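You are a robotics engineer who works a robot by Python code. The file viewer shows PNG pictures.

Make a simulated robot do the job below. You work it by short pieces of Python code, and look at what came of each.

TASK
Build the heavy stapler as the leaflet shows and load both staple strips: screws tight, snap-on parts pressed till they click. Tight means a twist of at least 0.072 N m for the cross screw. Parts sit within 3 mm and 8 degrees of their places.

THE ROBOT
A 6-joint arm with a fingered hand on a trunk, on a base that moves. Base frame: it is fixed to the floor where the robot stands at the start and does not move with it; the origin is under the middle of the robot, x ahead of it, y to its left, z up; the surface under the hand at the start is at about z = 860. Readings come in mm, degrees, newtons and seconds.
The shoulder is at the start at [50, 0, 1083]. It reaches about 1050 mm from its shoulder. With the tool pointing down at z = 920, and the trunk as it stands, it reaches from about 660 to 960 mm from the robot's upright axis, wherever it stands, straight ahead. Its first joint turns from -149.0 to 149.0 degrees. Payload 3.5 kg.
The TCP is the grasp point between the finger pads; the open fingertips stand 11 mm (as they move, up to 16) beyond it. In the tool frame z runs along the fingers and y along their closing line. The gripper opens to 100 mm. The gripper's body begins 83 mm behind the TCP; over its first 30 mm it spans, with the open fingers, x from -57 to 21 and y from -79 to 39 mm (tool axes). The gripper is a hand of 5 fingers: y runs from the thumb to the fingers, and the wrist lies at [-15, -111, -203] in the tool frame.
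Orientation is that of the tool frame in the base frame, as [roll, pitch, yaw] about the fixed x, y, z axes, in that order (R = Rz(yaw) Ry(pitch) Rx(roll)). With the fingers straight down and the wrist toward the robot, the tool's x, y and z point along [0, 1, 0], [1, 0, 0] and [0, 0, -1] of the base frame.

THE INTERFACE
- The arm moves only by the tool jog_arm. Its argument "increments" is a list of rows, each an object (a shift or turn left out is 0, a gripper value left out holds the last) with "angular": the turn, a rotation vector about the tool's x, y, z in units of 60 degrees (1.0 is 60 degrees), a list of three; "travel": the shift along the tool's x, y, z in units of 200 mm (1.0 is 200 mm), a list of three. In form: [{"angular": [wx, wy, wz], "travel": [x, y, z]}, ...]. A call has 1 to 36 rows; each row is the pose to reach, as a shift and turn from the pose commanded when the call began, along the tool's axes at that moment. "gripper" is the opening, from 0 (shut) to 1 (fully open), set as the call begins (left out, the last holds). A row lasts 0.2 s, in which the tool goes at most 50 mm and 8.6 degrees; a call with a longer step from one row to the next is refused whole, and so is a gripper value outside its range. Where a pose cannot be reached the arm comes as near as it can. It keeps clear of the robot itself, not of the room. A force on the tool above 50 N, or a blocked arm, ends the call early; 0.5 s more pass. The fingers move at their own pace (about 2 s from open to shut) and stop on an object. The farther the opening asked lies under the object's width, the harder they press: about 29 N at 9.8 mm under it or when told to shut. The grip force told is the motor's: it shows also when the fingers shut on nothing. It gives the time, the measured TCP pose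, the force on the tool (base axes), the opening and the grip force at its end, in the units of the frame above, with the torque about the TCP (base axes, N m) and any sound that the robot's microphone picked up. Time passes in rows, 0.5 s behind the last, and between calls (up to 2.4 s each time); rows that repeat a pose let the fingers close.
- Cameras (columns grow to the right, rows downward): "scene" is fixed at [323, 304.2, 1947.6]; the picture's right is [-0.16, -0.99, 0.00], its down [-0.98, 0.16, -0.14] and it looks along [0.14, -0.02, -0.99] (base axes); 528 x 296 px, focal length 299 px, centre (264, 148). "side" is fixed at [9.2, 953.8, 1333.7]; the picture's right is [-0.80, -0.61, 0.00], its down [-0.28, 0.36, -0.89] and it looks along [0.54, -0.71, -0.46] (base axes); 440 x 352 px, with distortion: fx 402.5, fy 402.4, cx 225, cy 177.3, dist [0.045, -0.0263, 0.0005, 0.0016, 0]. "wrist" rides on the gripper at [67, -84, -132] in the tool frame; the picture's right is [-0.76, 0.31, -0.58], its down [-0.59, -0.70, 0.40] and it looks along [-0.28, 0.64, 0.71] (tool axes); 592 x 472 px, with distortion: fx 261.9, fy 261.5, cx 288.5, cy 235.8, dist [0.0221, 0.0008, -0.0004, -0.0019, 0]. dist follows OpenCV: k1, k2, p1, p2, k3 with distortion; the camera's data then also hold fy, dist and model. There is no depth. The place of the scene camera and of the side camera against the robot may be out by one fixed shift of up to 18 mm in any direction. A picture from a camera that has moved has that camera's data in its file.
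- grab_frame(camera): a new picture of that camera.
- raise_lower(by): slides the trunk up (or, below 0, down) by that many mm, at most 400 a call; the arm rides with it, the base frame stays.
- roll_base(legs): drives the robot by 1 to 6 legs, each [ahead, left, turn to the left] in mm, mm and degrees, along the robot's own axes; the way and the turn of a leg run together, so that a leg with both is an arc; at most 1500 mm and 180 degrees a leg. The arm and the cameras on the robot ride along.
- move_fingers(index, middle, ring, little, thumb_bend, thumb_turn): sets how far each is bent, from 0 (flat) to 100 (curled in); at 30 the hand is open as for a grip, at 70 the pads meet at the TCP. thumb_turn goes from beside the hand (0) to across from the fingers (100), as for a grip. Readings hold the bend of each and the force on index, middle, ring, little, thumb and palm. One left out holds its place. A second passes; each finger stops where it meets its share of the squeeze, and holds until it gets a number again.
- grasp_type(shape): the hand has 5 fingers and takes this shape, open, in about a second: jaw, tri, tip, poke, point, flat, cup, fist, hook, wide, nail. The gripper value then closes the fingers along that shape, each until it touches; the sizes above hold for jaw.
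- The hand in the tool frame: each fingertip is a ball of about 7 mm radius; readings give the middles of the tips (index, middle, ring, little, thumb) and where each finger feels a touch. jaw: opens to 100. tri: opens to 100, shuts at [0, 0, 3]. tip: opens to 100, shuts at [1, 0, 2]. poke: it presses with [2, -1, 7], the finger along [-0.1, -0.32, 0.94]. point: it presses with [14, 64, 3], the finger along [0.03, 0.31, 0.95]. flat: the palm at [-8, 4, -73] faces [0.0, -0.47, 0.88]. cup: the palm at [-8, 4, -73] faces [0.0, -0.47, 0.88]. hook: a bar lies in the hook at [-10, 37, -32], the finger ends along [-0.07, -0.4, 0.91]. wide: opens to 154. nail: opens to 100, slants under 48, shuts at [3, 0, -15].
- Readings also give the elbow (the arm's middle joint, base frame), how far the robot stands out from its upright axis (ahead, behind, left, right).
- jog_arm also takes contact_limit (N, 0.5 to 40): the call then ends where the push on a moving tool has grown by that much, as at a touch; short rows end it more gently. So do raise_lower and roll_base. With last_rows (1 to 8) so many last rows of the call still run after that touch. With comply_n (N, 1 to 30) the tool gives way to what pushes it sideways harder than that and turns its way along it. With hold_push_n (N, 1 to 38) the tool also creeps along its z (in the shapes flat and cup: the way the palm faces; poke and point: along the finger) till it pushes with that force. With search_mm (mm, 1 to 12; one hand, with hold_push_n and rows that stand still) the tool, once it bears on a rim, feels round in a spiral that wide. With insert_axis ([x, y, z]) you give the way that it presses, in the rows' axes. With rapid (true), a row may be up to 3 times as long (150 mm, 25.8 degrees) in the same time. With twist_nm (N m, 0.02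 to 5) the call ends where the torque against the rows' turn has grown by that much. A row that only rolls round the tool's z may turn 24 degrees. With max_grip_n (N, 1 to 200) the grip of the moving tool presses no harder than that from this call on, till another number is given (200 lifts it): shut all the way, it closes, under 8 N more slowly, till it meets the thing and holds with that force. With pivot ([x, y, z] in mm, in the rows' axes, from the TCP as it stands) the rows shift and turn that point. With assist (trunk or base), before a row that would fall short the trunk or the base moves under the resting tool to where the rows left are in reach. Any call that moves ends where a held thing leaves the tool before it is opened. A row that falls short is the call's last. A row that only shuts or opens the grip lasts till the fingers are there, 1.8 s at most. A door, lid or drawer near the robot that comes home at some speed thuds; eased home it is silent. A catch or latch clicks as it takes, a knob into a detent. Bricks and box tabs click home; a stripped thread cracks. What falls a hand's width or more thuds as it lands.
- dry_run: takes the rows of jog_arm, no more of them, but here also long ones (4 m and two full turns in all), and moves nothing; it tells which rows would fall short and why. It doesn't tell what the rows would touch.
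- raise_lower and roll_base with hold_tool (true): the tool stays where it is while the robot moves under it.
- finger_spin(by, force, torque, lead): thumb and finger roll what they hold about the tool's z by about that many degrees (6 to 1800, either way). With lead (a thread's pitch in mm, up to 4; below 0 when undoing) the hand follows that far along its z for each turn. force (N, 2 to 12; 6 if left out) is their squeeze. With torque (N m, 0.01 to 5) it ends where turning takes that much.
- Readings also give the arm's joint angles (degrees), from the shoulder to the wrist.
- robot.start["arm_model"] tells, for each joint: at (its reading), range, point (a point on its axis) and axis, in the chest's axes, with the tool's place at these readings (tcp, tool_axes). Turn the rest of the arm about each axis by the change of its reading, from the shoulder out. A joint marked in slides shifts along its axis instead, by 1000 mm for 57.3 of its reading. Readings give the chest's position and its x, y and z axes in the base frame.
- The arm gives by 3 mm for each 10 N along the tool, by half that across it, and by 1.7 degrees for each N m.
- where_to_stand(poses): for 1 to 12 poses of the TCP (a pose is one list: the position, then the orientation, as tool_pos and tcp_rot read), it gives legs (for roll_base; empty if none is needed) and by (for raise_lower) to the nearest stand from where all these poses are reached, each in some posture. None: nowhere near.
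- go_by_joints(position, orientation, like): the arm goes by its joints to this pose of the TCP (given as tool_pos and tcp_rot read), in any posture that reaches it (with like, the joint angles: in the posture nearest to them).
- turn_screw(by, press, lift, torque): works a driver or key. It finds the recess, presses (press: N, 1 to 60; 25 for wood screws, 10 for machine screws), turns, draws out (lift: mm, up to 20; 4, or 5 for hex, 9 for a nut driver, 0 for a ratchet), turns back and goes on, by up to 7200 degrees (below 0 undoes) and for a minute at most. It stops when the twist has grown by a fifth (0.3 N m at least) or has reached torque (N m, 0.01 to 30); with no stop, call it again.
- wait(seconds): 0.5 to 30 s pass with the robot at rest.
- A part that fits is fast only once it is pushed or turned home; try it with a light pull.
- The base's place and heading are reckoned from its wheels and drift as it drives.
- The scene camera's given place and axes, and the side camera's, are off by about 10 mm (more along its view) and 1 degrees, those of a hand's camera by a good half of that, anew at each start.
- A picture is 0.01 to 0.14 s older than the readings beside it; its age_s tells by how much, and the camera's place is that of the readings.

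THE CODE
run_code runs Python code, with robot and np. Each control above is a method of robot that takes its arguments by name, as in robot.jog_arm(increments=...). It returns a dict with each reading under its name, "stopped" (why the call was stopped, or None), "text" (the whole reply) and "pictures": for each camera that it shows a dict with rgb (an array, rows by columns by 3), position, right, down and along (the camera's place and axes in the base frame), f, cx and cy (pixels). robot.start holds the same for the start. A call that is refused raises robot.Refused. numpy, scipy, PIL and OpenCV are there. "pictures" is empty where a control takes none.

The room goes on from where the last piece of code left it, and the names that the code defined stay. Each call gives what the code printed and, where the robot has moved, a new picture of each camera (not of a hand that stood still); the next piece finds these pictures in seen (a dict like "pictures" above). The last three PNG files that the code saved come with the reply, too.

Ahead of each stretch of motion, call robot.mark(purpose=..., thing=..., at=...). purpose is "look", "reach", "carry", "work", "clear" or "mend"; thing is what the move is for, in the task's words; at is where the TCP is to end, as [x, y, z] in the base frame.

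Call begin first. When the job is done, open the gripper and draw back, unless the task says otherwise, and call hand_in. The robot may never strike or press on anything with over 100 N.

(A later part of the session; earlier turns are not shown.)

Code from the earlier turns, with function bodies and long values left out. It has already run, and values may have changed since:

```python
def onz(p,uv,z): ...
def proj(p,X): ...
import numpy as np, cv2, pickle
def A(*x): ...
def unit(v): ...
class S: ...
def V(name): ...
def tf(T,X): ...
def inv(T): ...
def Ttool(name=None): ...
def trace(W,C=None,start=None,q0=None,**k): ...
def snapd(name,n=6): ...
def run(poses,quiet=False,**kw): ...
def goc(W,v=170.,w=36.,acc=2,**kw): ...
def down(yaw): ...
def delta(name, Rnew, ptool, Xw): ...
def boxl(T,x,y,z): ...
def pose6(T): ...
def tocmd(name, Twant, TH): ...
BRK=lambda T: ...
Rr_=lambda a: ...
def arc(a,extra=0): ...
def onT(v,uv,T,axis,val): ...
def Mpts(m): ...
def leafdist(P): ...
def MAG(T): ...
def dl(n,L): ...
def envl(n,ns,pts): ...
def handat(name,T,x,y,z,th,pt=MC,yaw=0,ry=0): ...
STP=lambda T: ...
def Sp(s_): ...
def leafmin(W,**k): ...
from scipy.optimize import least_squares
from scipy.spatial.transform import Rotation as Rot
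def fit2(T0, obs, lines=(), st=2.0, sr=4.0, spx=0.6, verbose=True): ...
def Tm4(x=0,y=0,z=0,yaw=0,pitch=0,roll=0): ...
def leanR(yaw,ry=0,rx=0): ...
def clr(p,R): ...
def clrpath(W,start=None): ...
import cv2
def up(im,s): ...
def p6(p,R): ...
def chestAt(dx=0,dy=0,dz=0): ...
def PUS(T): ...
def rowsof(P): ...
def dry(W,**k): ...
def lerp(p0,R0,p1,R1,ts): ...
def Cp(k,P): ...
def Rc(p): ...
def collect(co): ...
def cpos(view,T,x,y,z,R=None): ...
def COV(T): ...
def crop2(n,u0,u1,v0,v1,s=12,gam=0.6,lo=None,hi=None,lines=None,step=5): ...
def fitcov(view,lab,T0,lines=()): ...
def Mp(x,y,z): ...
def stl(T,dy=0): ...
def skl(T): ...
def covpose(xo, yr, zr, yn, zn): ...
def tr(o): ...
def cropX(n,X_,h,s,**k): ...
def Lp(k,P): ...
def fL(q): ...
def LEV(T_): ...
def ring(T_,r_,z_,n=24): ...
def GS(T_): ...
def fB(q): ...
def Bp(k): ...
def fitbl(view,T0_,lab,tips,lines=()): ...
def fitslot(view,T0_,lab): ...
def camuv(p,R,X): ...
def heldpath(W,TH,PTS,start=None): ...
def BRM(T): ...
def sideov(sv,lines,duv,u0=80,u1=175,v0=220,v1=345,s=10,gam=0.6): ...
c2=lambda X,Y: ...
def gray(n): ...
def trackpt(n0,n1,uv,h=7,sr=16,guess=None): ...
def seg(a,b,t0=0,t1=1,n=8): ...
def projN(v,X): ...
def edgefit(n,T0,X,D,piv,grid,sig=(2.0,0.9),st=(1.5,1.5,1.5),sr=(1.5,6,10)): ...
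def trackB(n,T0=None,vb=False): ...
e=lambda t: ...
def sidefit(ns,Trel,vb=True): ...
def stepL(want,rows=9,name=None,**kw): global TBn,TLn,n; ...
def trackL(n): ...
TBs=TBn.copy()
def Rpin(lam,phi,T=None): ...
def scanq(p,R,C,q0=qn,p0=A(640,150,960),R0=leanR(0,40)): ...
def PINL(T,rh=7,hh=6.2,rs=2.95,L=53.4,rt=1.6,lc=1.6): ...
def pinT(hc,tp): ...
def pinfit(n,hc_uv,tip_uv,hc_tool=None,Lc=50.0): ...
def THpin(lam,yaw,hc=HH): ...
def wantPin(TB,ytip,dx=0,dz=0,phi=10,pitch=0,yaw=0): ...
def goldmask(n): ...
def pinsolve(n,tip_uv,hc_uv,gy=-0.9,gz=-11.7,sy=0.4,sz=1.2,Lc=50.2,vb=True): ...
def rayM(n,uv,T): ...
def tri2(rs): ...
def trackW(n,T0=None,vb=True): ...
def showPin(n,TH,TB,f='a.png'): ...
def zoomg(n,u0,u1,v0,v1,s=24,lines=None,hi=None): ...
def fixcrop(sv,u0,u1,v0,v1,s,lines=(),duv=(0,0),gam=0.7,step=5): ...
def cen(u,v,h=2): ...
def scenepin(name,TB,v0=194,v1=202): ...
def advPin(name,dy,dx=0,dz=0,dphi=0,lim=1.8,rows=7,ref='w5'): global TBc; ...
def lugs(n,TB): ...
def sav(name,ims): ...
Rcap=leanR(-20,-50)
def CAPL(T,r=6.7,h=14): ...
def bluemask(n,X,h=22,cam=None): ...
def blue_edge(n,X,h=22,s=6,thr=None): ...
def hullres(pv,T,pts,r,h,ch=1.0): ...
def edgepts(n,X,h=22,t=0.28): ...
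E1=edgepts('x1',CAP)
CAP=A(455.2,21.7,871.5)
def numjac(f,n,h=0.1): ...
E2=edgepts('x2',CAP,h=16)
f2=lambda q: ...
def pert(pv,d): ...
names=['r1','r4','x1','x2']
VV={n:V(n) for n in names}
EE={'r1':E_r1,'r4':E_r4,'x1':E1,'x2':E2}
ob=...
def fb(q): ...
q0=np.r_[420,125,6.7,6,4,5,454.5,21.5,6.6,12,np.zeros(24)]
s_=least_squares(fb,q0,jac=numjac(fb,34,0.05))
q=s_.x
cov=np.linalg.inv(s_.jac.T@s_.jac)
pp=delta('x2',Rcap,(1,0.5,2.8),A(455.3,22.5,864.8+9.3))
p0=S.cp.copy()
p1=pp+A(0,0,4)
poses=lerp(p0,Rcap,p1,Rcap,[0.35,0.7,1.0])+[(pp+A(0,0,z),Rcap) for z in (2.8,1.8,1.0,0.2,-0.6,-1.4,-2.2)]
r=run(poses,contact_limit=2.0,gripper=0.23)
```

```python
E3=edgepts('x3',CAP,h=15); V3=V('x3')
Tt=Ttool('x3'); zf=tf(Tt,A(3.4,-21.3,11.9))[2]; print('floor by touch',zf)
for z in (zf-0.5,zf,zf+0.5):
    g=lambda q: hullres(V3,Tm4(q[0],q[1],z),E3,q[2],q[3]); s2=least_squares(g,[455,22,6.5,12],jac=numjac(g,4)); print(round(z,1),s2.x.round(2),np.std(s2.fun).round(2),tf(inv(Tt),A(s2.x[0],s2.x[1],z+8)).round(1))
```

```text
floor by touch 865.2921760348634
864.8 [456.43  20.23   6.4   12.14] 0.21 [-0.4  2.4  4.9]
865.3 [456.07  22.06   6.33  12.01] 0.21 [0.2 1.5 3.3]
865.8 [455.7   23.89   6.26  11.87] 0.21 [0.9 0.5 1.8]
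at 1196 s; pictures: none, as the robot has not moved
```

```python
robot.mark(purpose='reach',thing='blue cap',at=S.cp.tolist())
p0=S.cp+A(0,0,0.3)+Rcap[:,1]*0.5
r=run([(p0,Rcap)]*3,gripper=0.0,max_grip_n=7)
print(r['fingertips'],r['finger forces'],r.get('touch'))
snapd('x4')
sav('cap1.png',[cropX('x4',CAP,35,12,step=10)])
```

```text
t 1198.0 pos [454.6, 24.5, 875.8] rot [179.8, 50.0, 69.9] F [-1.2, 0.7, 0.7] T [-0.01, 0.0, -0.03] w 10.6 gf 2.8 stop None
    mean force: [0.05, 0.35, -0.27] | touch: [[-0.1, 7.8, 2.0], -, -, -, [-0.7, -6.6, 4.5]] | joints allow a turn about the tool's z of: [60.0, -90.0] | stops so far: 1, the hardest at 53 N
    meas-cmd [ 2.63  3.27 -2.8 ] [-0.04 -0.12  0.05] q [-21.5, 71.1, 0.0, 2.0, -61.2, -78.1, 41.9] chest z 1182.7
[[0.7, 13.5, 2.5], [-9.0, -15.1, -40.6], [-22.8, -18.6, -48.1], [-32.0, -16.7, -56.4], [0.2, -12.1, 3.2]] [2.4, 0.0, 0.0, 0.0, 2.7, 0.0] [[-0.1, 7.8, 2.0], None, None, None, [-0.7, -6.6, 4.5]]
at 1198 s; pictures: scene, wrist, side, cap1.png
```

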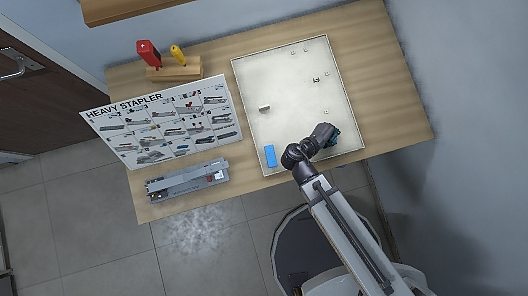

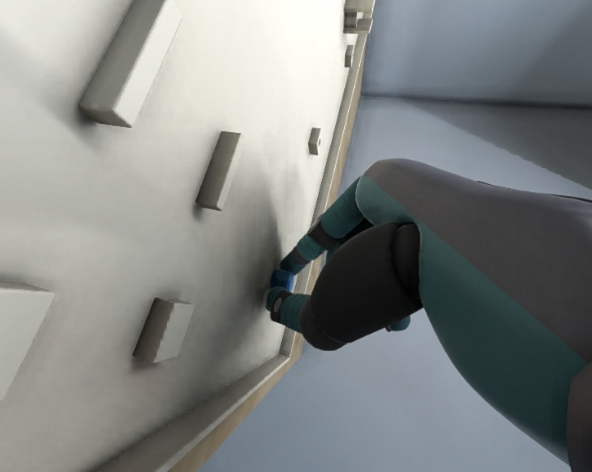

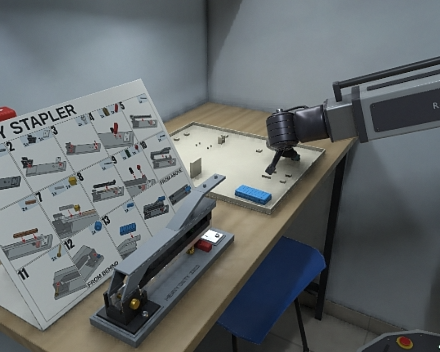

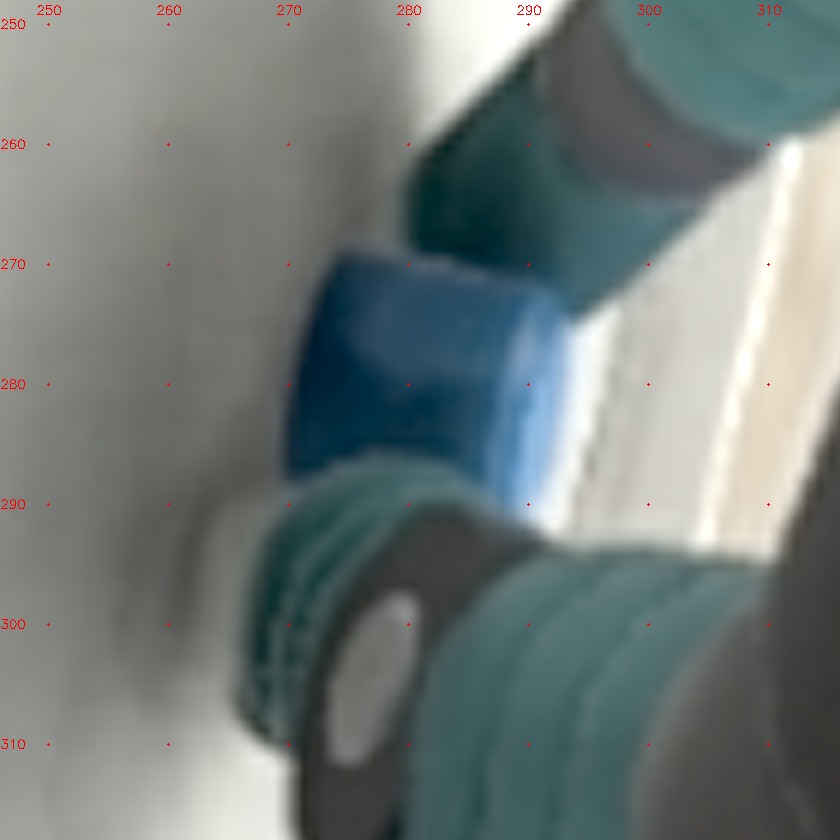

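```python
c14=[(67.5,261),(54.5,282),(183.5,306.5),(189.3,287)]; c13=[(132,326.7),(125.8,338.7),(185.8,351.8),(190,340)]
for a,b in zip(c14,c13):
    print(tr([('v14',a),('v13',b)]), onz(V('v14'),a,908).round(1), onz(V('v13'),b,908).round(1))
sav('cap1.png',[cropX(n,A(606,257,900),h,s,step=20) for n,h,s in (('v14',100,3),('v13',60,5),('s1',60,5))])
```

```text
(array([609.49, 278.61, 910.12]), [array([-0.4,  0.1]), array([ 0.2, -0.1])]) [610.3 279.6 908. ] [609.9 279.4 908. ]
(array([601.59, 276.89, 911.11]), [array([-1. ,  0.4]), array([ 0.4, -0.2])]) [602.6 278.2 908. ] [601.9 278.1 908. ]
(array([606.32, 238.33, 911.97]), [array([0.2, 0.2]), array([-0.1, -0.1])]) [607.7 238.8 908. ] [607.1 238.9 908. ]
(array([614.22, 239.72, 910.56]), [array([0., 0.]), array([-0., -0.])]) [615.3 240.  908. ] [614.8 240.1 908. ]
at 1198 s; pictures: cap1.png
```

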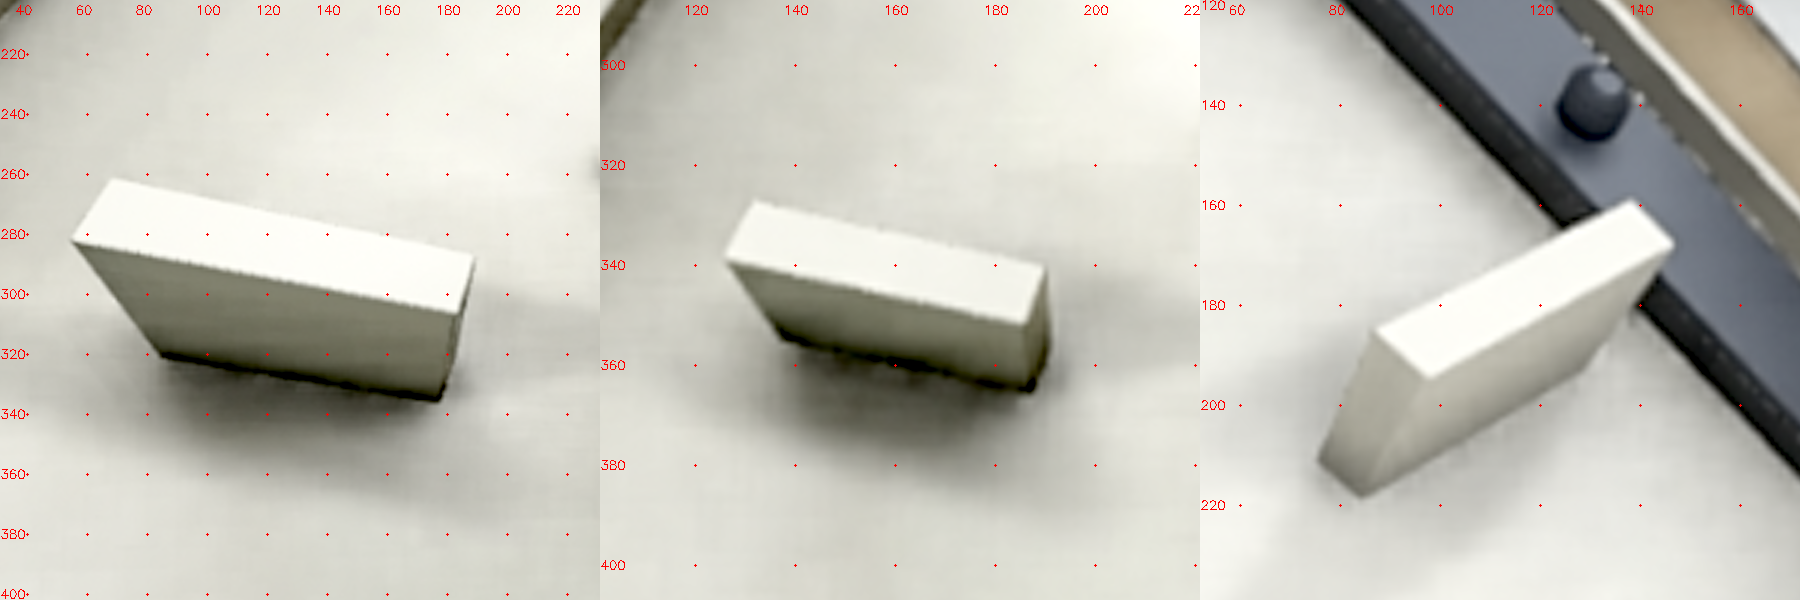

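```python
FXT=Tm4(607.9,258.4,910.9,7.0)   # x across, y along the top
Rlay=leanR(7,40)
robot.mark(purpose='carry',thing='blue cap',at=[608,258,935])
p0=S.cp.copy()
r=run([(p0+A(0,0,z),Rcap) for z in (3,9,17,27,38)])
print(r['fingertips'],r['finger forces'],r.get('touch'))
snapd('x5')
W=[(A(520,110,960),leanR(-10,-15)),(A(590,215,965),leanR(4,28)),(A(604,250,942),Rlay)]
print(dry(W,v=190,w=38)); print(clrpath(W)); Q=trace(W,v=190,w=38)
sav('cap1.png',[cropX('x5',tf(Ttool('x5'),A(0,0,3)),35,12,step=10)])
```

```text
t 1199.5 pos [454.2, 24.4, 913.3] rot [180.0, 50.0, 70.0] F [-0.2, 0.1, -0.7] T [0.01, -0.01, -0.02] w 10.6 gf 3.0 stop None
    touch: [[0.5, 8.8, 2.0], -, -, -, [-0.3, -5.2, 2.0]] | joints allow a turn about the tool's z of: [60.0, -90.0] | stops so far: 1, the hardest at 53 N
    meas-cmd [ 2.23  3.17 -3.3 ] [-0. -0. -0.] q [-21.5, 75.3, 0.0, 1.4, -60.5, -80.0, 38.2] chest z 1182.7
[[0.7, 13.5, 2.5], [-9.0, -15.1, -40.6], [-23.6, -18.9, -49.6], [-33.1, -16.5, -56.5], [0.2, -9.9, 3.0]] [2.4, 0.1, 0.0, 0.0, 2.5, 0.1] [[0.5, 8.8, 2.0], None, None, None, [-0.3, -5.2, 2.0]]
every row is in reach
fingertips at the last pose, as now bent (base frame): [[620.0, 257.0, 937.0], [596.0, 218.0, 964.0], [594.0, 202.0, 961.0], [597.0, 190.0, 961.0], [596.0, 254.0, 936.0]]
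{'dmin': np.int64(493), 'dmax': np.int64(578), 'wrist': np.int64(248), 'cam': np.int64(178), 'hand': np.int64(111), 'icam': 15, 'n': 16}
n 15 min [-21.2  76.4   0.    0.7 -59.  -79.1  -7.9] max [ -7.5  88.2   0.    5.5  45.3 -45.6  37.5] end [ -7.5  80.5   0.    5.5  45.3 -45.6  -7.9] bad []
at 1199 s; pictures: scene, wrist, side, cap1.png
```

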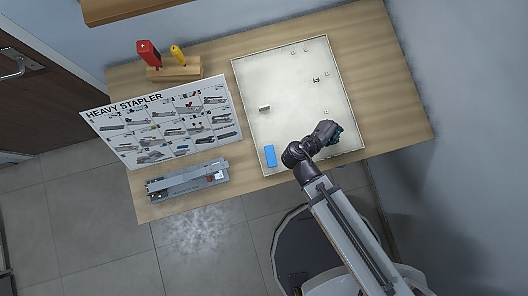

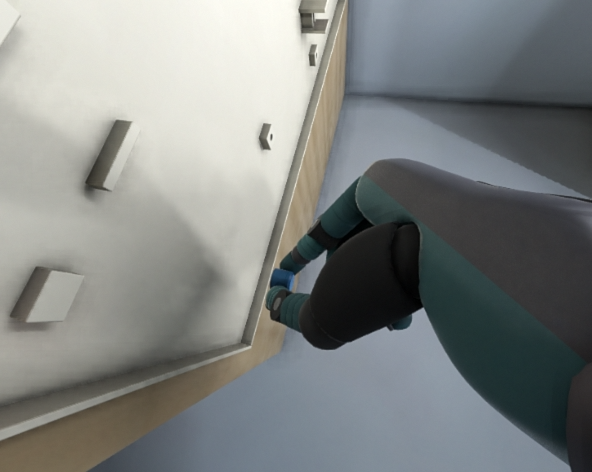

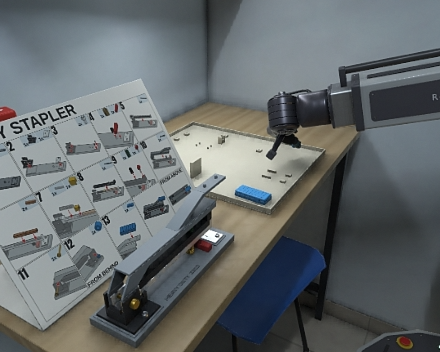

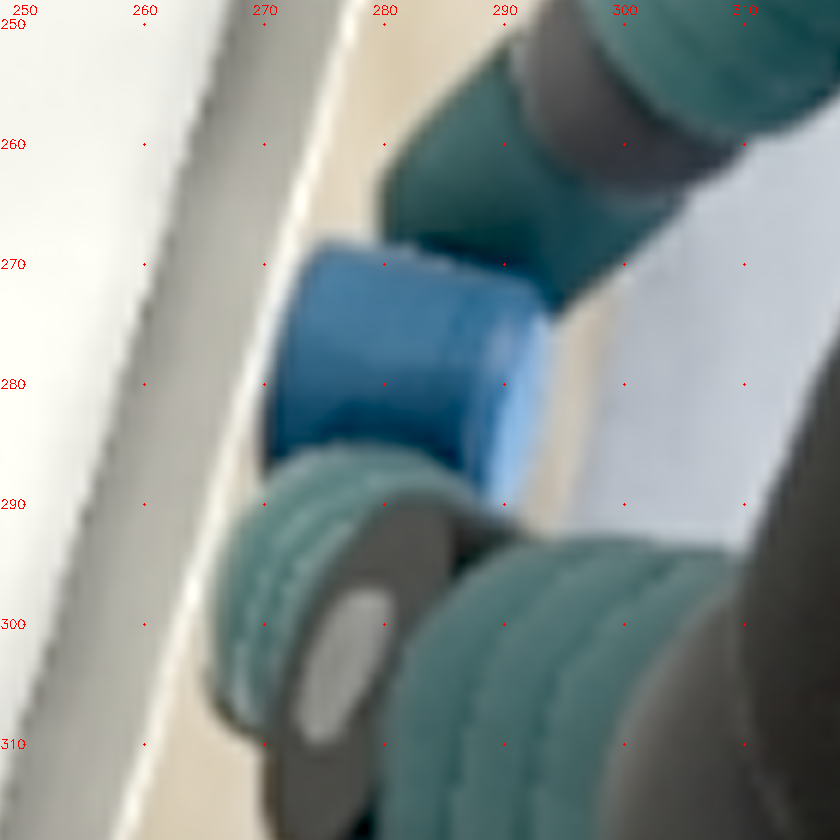

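```python
robot.mark(purpose='carry',thing='blue cap',at=[604,250,940])
W=[(A(520,110,955),leanR(-10,-15)),(A(590,215,958),leanR(4,28)),(A(603.5,252,938),Rlay)]
r=goc(W,v=130,w=30)
print(r['fingertips'],r['finger forces'],r.get('touch'))
snapd('x6')
FXL=lambda T:boxl(T,(-4,4),(-19.6,19.6),(-45.5,0))
sav('cap1.png',[cropX('x6',tf(Ttool('x6'),A(5,0,15)),70,7,step=10,lines=FXL(FXT))])
```

```text
t 1203.6 pos [606.6, 255.0, 936.1] rot [179.8, -40.1, 97.1] F [0.3, -0.3, -1.2] T [0.02, -0.01, 0.0] w 17.2 gf 3.5 stop None
    touch: [[0.1, 9.2, 3.0], -, -, -, [-2.0, -4.2, 1.9]] | joints allow a turn about the tool's z of: [140.0, -140.0] | stops so far: 1, the hardest at 53 N
    meas-cmd [ 3.1  3.  -1.9] [ 0.12 -0.14 -0.03] q [-8.0, 79.8, 0.0, 5.8, 45.7, -44.5, -8.2] chest z 1182.7
[[0.7, 13.5, 2.5], [-8.0, -15.4, -47.7], [-23.0, -18.5, -54.4], [-31.9, -16.7, -62.1], [0.2, -9.9, 3.0]] [3.6, 0.0, 0.0, 0.1, 3.6, 0.0] [[0.1, 9.2, 3.0], None, None, None, [-2.0, -4.2, 1.9]]
at 1204 s; pictures: scene, wrist, side, cap1.png
```

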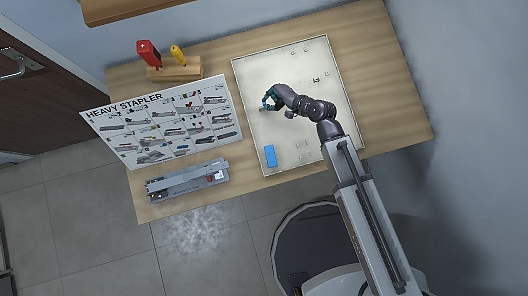

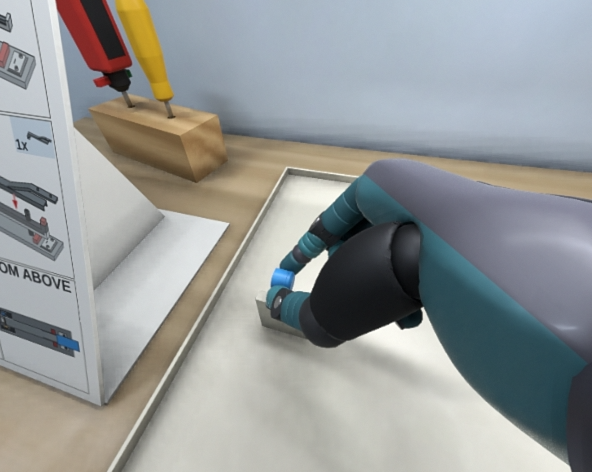

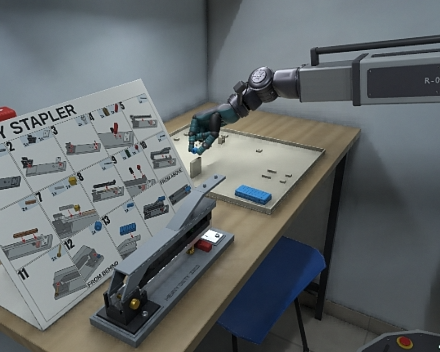

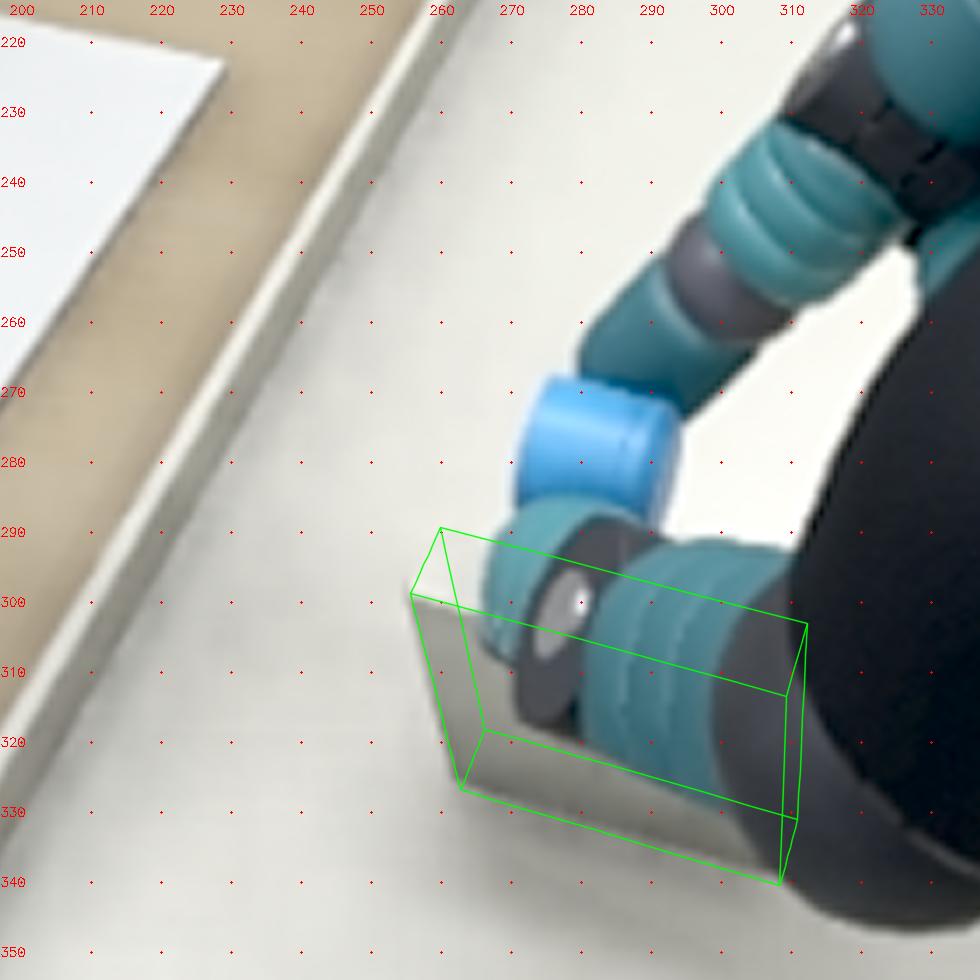

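```python
def capT(c,d):
    # cap frame: origin at the cap's middle shifted to the hole face, z from hole face to closed end
    d=unit(np.array(d,float)); z=-d; x=unit(np.cross(A(0,1,0),z)); T=np.eye(4); T[:3,:3]=np.c_[x,np.cross(z,x),z]; T[:3,3]=np.array(c)+6*d; return T
def cappts(n,X,h=17,t=0.28):
    v=S.views[n]; u=proj(V(n),X); im=v['f32'].astype(np.float32); u0,v0=int(u[0]-h),int(u[1]-h); s=6
    big=cv2.warpAffine(im,np.array([[s,0,-u0*s],[0,s,-v0*s]],np.float32),(2*h*s,2*h*s),flags=cv2.INTER_CUBIC)
    bl=(big[...,2]-big[...,1])/(big.sum(2)/3+20); return big,bl,u0,v0,s
Tt=Ttool('x6')
THc=capT(A(0.2,2.2,3.3)+2*A(0.766,0,0.643),(0.766,0,0.643))
print(tf(inv(FXT)@Tt@THc,A(0,0,6)))
sav('cap1.png',[cropX(n,tf(Ttool(n),A(0,2,3)),22,18,step=5,lines=CAPL(Ttool(n)@THc,6.5,12)) for n in ('x5','x6')])
```

```text
[ 1.71  0.97 22.67]
at 1204 s; pictures: cap1.png
```

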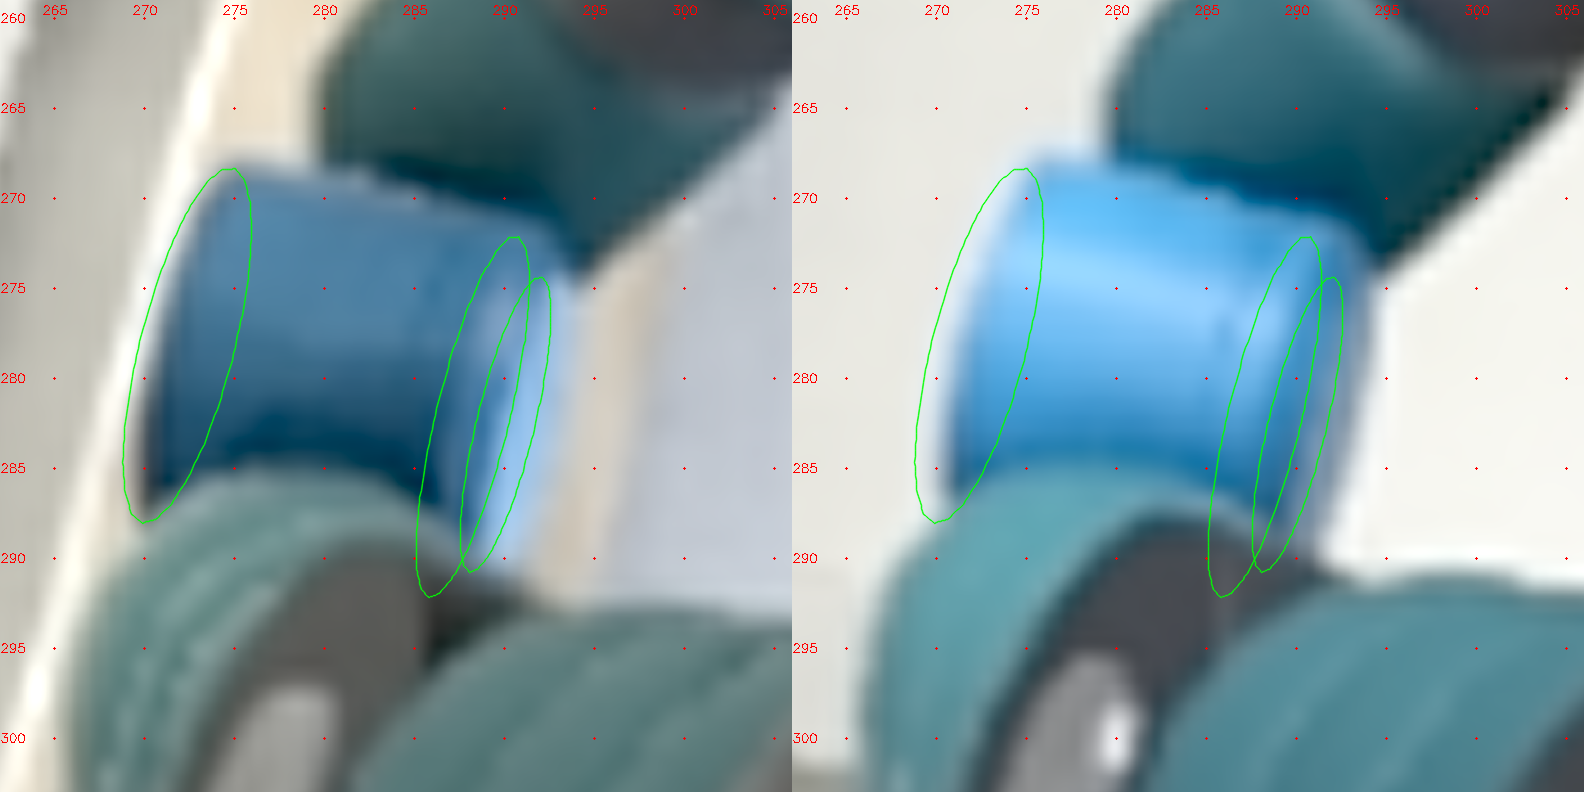

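```python
dcap=A(0.766,0,0.643); cc=A(0.2,2.3,3.3)+1.0*dcap; THc=capT(cc,dcap)
pl=delta('x6',Rlay,cc,tf(FXT,A(-0.2,1,6.5))); print(pl,S.cp)
robot.mark(purpose='carry',thing='blue cap',at=pl.tolist())
poses=lerp(S.cp.copy(),Rlay,pl+A(0,0,3),Rlay,[0.33,0.67,1.0])+[(pl+A(0,0,z),Rlay) for z in (2,1.2,0.5,-0.1,-0.7,-1.3,-1.9)]
r=run(poses,contact_limit=1.5)
print(r['fingertips'],r['finger forces'],r.get('touch'))
snapd('x7'); print(tf(inv(FXT)@Ttool('x7'),cc))
sav('cap1.png',[cropX('x7',tf(Ttool('x7'),A(3,0,8)),45,10,step=10,lines=FXL(FXT)+CAPL(Ttool('x7')@THc,6.5,12))])
```

```text
[601.38 252.78 921.83] [603.5 252.  938. ]
t 1206.3 pos [604.2, 254.0, 916.6] rot [179.8, -40.1, 97.1] F [0.0, 0.0, 0.2] T [-0.01, 0.0, 0.0] w 17.1 gf 2.8 stop stopped in row 10: the force on the tool changed by as much as was asked; the commanded pose now lies on the row's line, as far along as the tool got
    touch: [[0.1, 9.4, 2.3], -, -, -, [-1.5, -4.9, 2.0]] | joints allow a turn about the tool's z of: [150.0, -140.0] | stops so far: 1, the hardest at 53 N | stopped in row 10: the force on the tool changed by as much as was asked; the commanded pose now lies on the row's line, as far along as the tool got
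    meas-cmd [ 3.   3.  -2.2] [ 0.12 -0.14 -0.03] q [-8.0, 78.0, 0.0, 5.9, 46.9, -43.2, -9.9] chest z 1182.7
[[0.7, 13.5, 2.5], [-8.8, -13.7, -40.8], [-23.7, -19.0, -49.7], [-33.0, -17.2, -57.1], [0.0, -10.3, 2.6]] [3.6, 0.1, 0.0, 0.1, 3.4, 0.0] [[0.1, 9.4, 2.3], None, None, None, [-1.5, -4.9, 2.0]]
[-0.91 -0.05  3.78]
at 1206 s; pictures: scene, wrist, side, cap1.png
```

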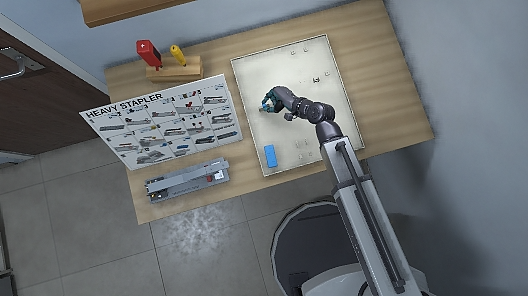

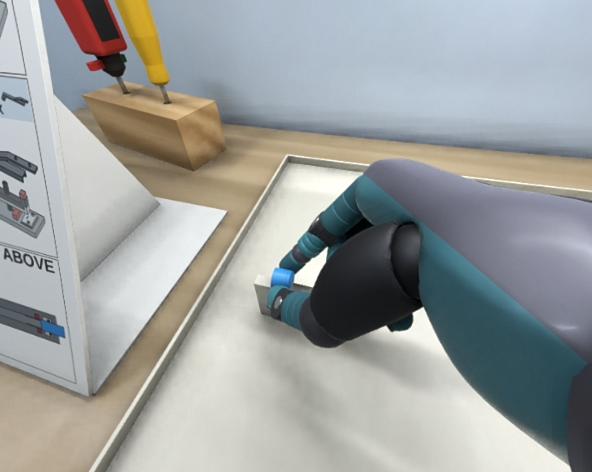

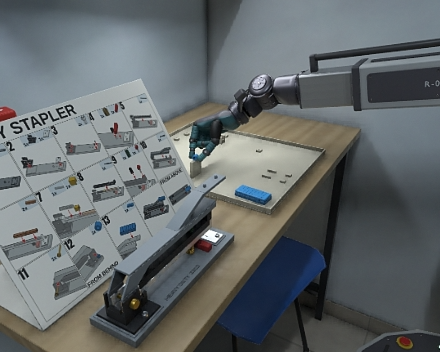

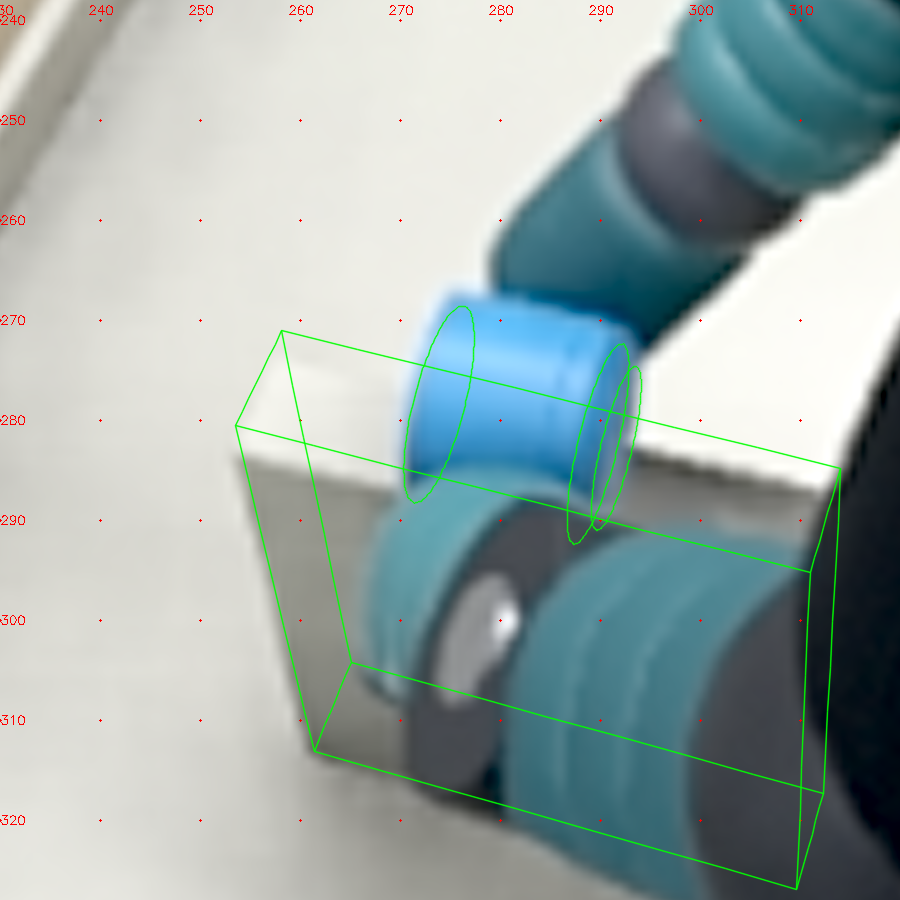

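```python
print(S.last['bend'])
for ry in (10,14,18):
    Rf=leanR(97.75,ry); pf=tf(TBs,A(0.4,42,11))-A(3,3,-2)
    W=[(A(590,250,960),leanR(10,ry)),(A(480,330,1030),leanR(40,ry*0.5)),(A(425,520,1050),leanR(75,ry*0.7)),(pf+A(-5,-5,70),Rf),(pf,Rf)]
    print(ry,dry(W,v=170,w=36)[:200]); print(clrpath(W)); Q=trace(W,v=170,w=36); print(clr(pf+A(3,3,-2),Rf))
```

```text
[66.0, 97.0, 99.0, 100.0, 68.0, 100.0]
10 every row is in reach
fingertips at the last pose, as now bent (base frame): [[416.0, 706.0, 906.0], [437.0, 680.0, 947.0], [454.0, 677.0, 954.0], [464.0, 681.0, 959.0], [421.0, 682.0, 905.0]]
{'dmin': np.int64(524), 'dmax': np.int64(781), 'wrist': np.int64(116), 'cam': np.int64(152), 'hand': np.int64(31), 'icam': 3, 'n': 24}
n 24 min [-46.4  78.9   0.    2.5   7.7 -73.1 -56.2] max [ -8.1  96.1   0.   17.2  44.  -43.9   5.6] end [-46.4  84.5   0.   17.2  36.3 -69.9 -56.2] bad []
(786, 112, 159, 27)
14 every row is in reach
fingertips at the last pose, as now bent (base frame): [[416.0, 705.0, 906.0], [439.0, 680.0, 946.0], [457.0, 678.0, 951.0], [467.0, 681.0, 956.0], [420.0, 682.0, 906.0]]
{'dmin': np.int64(525), 'dmax': np.int64(792), 'wrist': np.int64(102), 'cam': np.int64(156), 'hand': np.int64(25), 'icam': 3, 'n': 24}
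n 24 min [-45.8  78.9   0.    2.5  13.  -75.7 -55.1] max [ -8.1  95.9   0.   17.8  44.1 -43.9   2.9] end [-45.8  84.3   0.   17.8  38.4 -72.7 -55.1] bad []
(797, 98, 152, 21)
18 every row is in reach
fingertips at the last pose, as now bent (base frame): [[416.0, 705.0, 906.0], [442.0, 681.0, 945.0], [460.0, 678.0, 949.0], [471.0, 682.0, 952.0], [420.0, 682.0, 906.0]]
{'dmin': np.int64(527), 'dmax': np.int64(803), 'wrist': np.int64(88), 'cam': np.int64(148), 'hand': np.int64(20), 'icam': 22, 'n': 23}
n 23 min [-45.2  79.    0.    2.6  17.3 -78.3 -53.9] max [ -8.1  95.6   0.   18.5  44.  -44.    1. ] end [-45.2  84.    0.   18.5  40.4 -75.5 -53.9] bad []
(808, 84, 144, 16)
at 1206 s; pictures: scene, wrist, side
```

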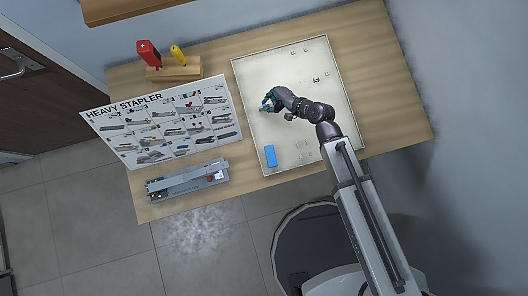

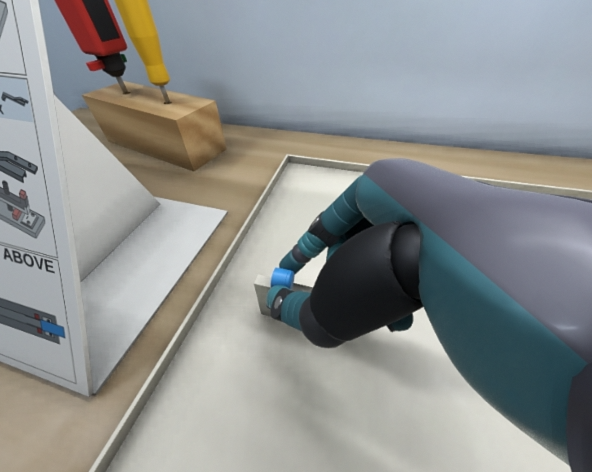

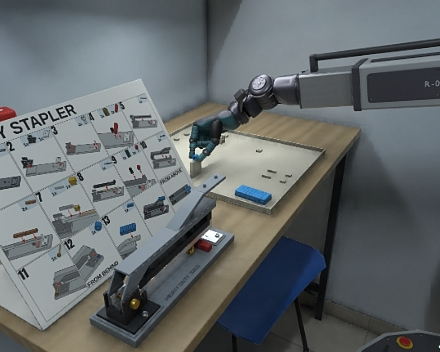

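```python
LEAN=13; Rre=leanR(7,LEAN); xh=down(7)[:,0]; yh=down(7)[:,1]
capw=tf(Ttool('x7'),cc)+A(0,0,0.5)          # cap's middle as seen in x7
capc=S.cp+Rlay@cc+A(0,0,0.5)                # same, in commanded terms
pin_t=A(0.3,0.3,2.1)                        # where the cap's axis is to lie in the hand
tgt=capc-1.2*xh
robot.mark(purpose='reach',thing='blue cap',at=(tgt-Rre@pin_t).tolist())
poses=[(tgt-Rlay@pin_t,Rlay)]*2+[(tgt-leanR(7,a)@pin_t,leanR(7,a)) for a in (37,32,26,20,15.5,LEAN)]
print([np.round(p-S.cp,1) for p,_ in poses])
r=run(poses,gripper=0.16)
print(r['fingertips'],r['finger forces'],r.get('touch'))
snapd('x8')
Tcw=capT(capw,xh)
sav('cap1.png',[cropX('x8',tf(Ttool('x8'),A(3,0,8)),35,14,step=10,lines=FXL(FXT@Tm4(-0.3,0,-2.7))+CAPL(Tcw,6.5,12))])
```

```text
[array([ 1.9,  0.7, -0.5]), array([ 1.9,  0.7, -0.5]), array([ 1.9,  0.8, -0.4]), array([ 1.9,  0.9, -0.3]), array([ 1.9,  1.1, -0.1]), array([ 1.9,  1.3, -0. ]), array([1.8, 1.5, 0. ]), array([1.8, 1.5, 0.1])]
t 1208.4 pos [607.3, 257.7, 917.7] rot [179.9, -12.8, 97.0] F [0.0, -0.2, 0.6] T [0.0, -0.01, 0.01] w 9.8 gf 1.1 stop None
    touch: [[0.1, 8.8, 2.9], -, -, -, [-0.7, -3.8, 2.6]] | joints allow a turn about the tool's z of: [130.0, -150.0] | stops so far: 1, the hardest at 53 N
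    meas-cmd [ 4.27  5.16 -1.18] [-0.19 -0.12 -0.02] q [-16.4, 83.0, 0.0, 6.0, 6.3, -44.4, 11.0] chest z 1182.7
[[0.7, 13.5, 2.5], [-7.6, -14.0, -40.4], [-22.9, -18.4, -48.0], [-31.6, -16.8, -54.9], [0.6, -10.9, 2.8]] [2.3, 0.0, 0.0, 0.0, 2.2, 0.1] [[0.1, 8.8, 2.9], None, None, None, [-0.7, -3.8, 2.6]]
at 1208 s; pictures: scene, wrist, side, cap1.png
```

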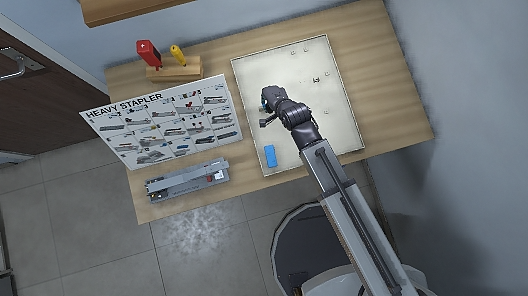

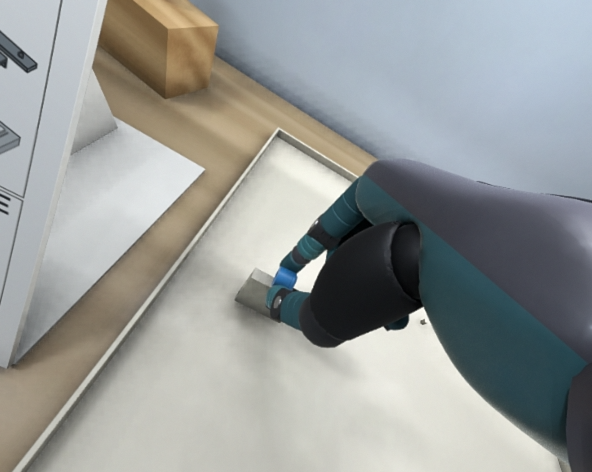

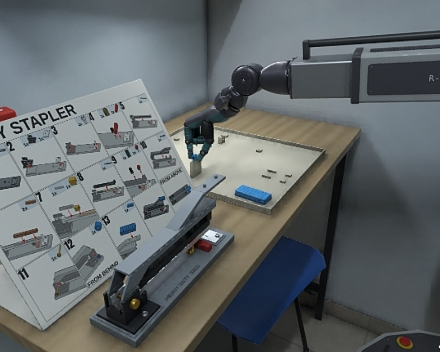

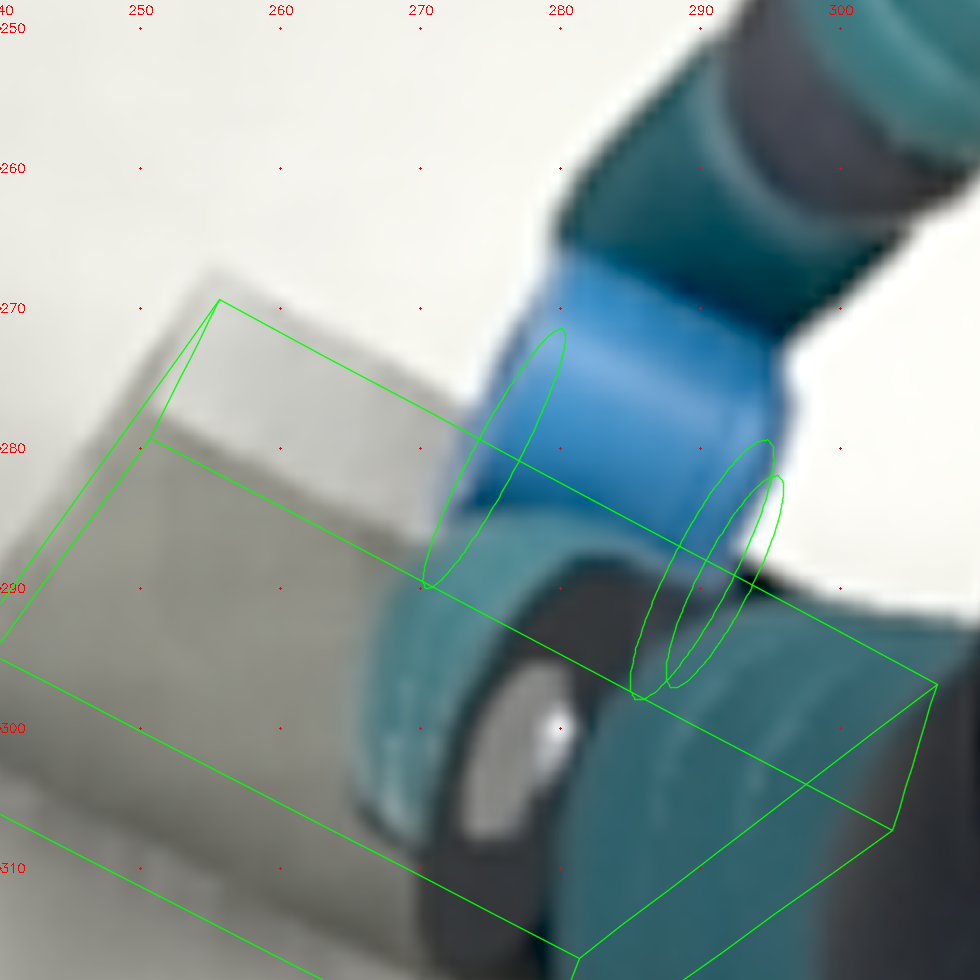

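```python
def dvec(a,b=0): return A(np.cos(np.radians(a))*np.cos(np.radians(b)),np.sin(np.radians(b)),np.sin(np.radians(a))*np.cos(np.radians(b)))
snapd('x8',10)
ims=[]
for a,c in ((13,A(-0.2,2.5,0.8)),(20,A(-0.2,2.5,0.8)),(27,A(-0.2,2.5,0.8))):
    ims.append(cropX('x8',tf(Ttool('x8'),A(0,2,2)),17,18,step=5,gam=0.9,lines=CAPL(Ttool('x8')@capT(c,dvec(a)),6.5,12)))
sav('cap1.png',ims)
sav('cap2.png',[cropX('x8',tf(Ttool('x8'),A(0,2,2)),17,26,step=5,gam=0.9),cropX('x7',tf(Ttool('x7'),A(0,2,2)),17,26,step=5,gam=0.9)])
```

```text
at 1208 s; pictures: cap1.png, cap2.png
```

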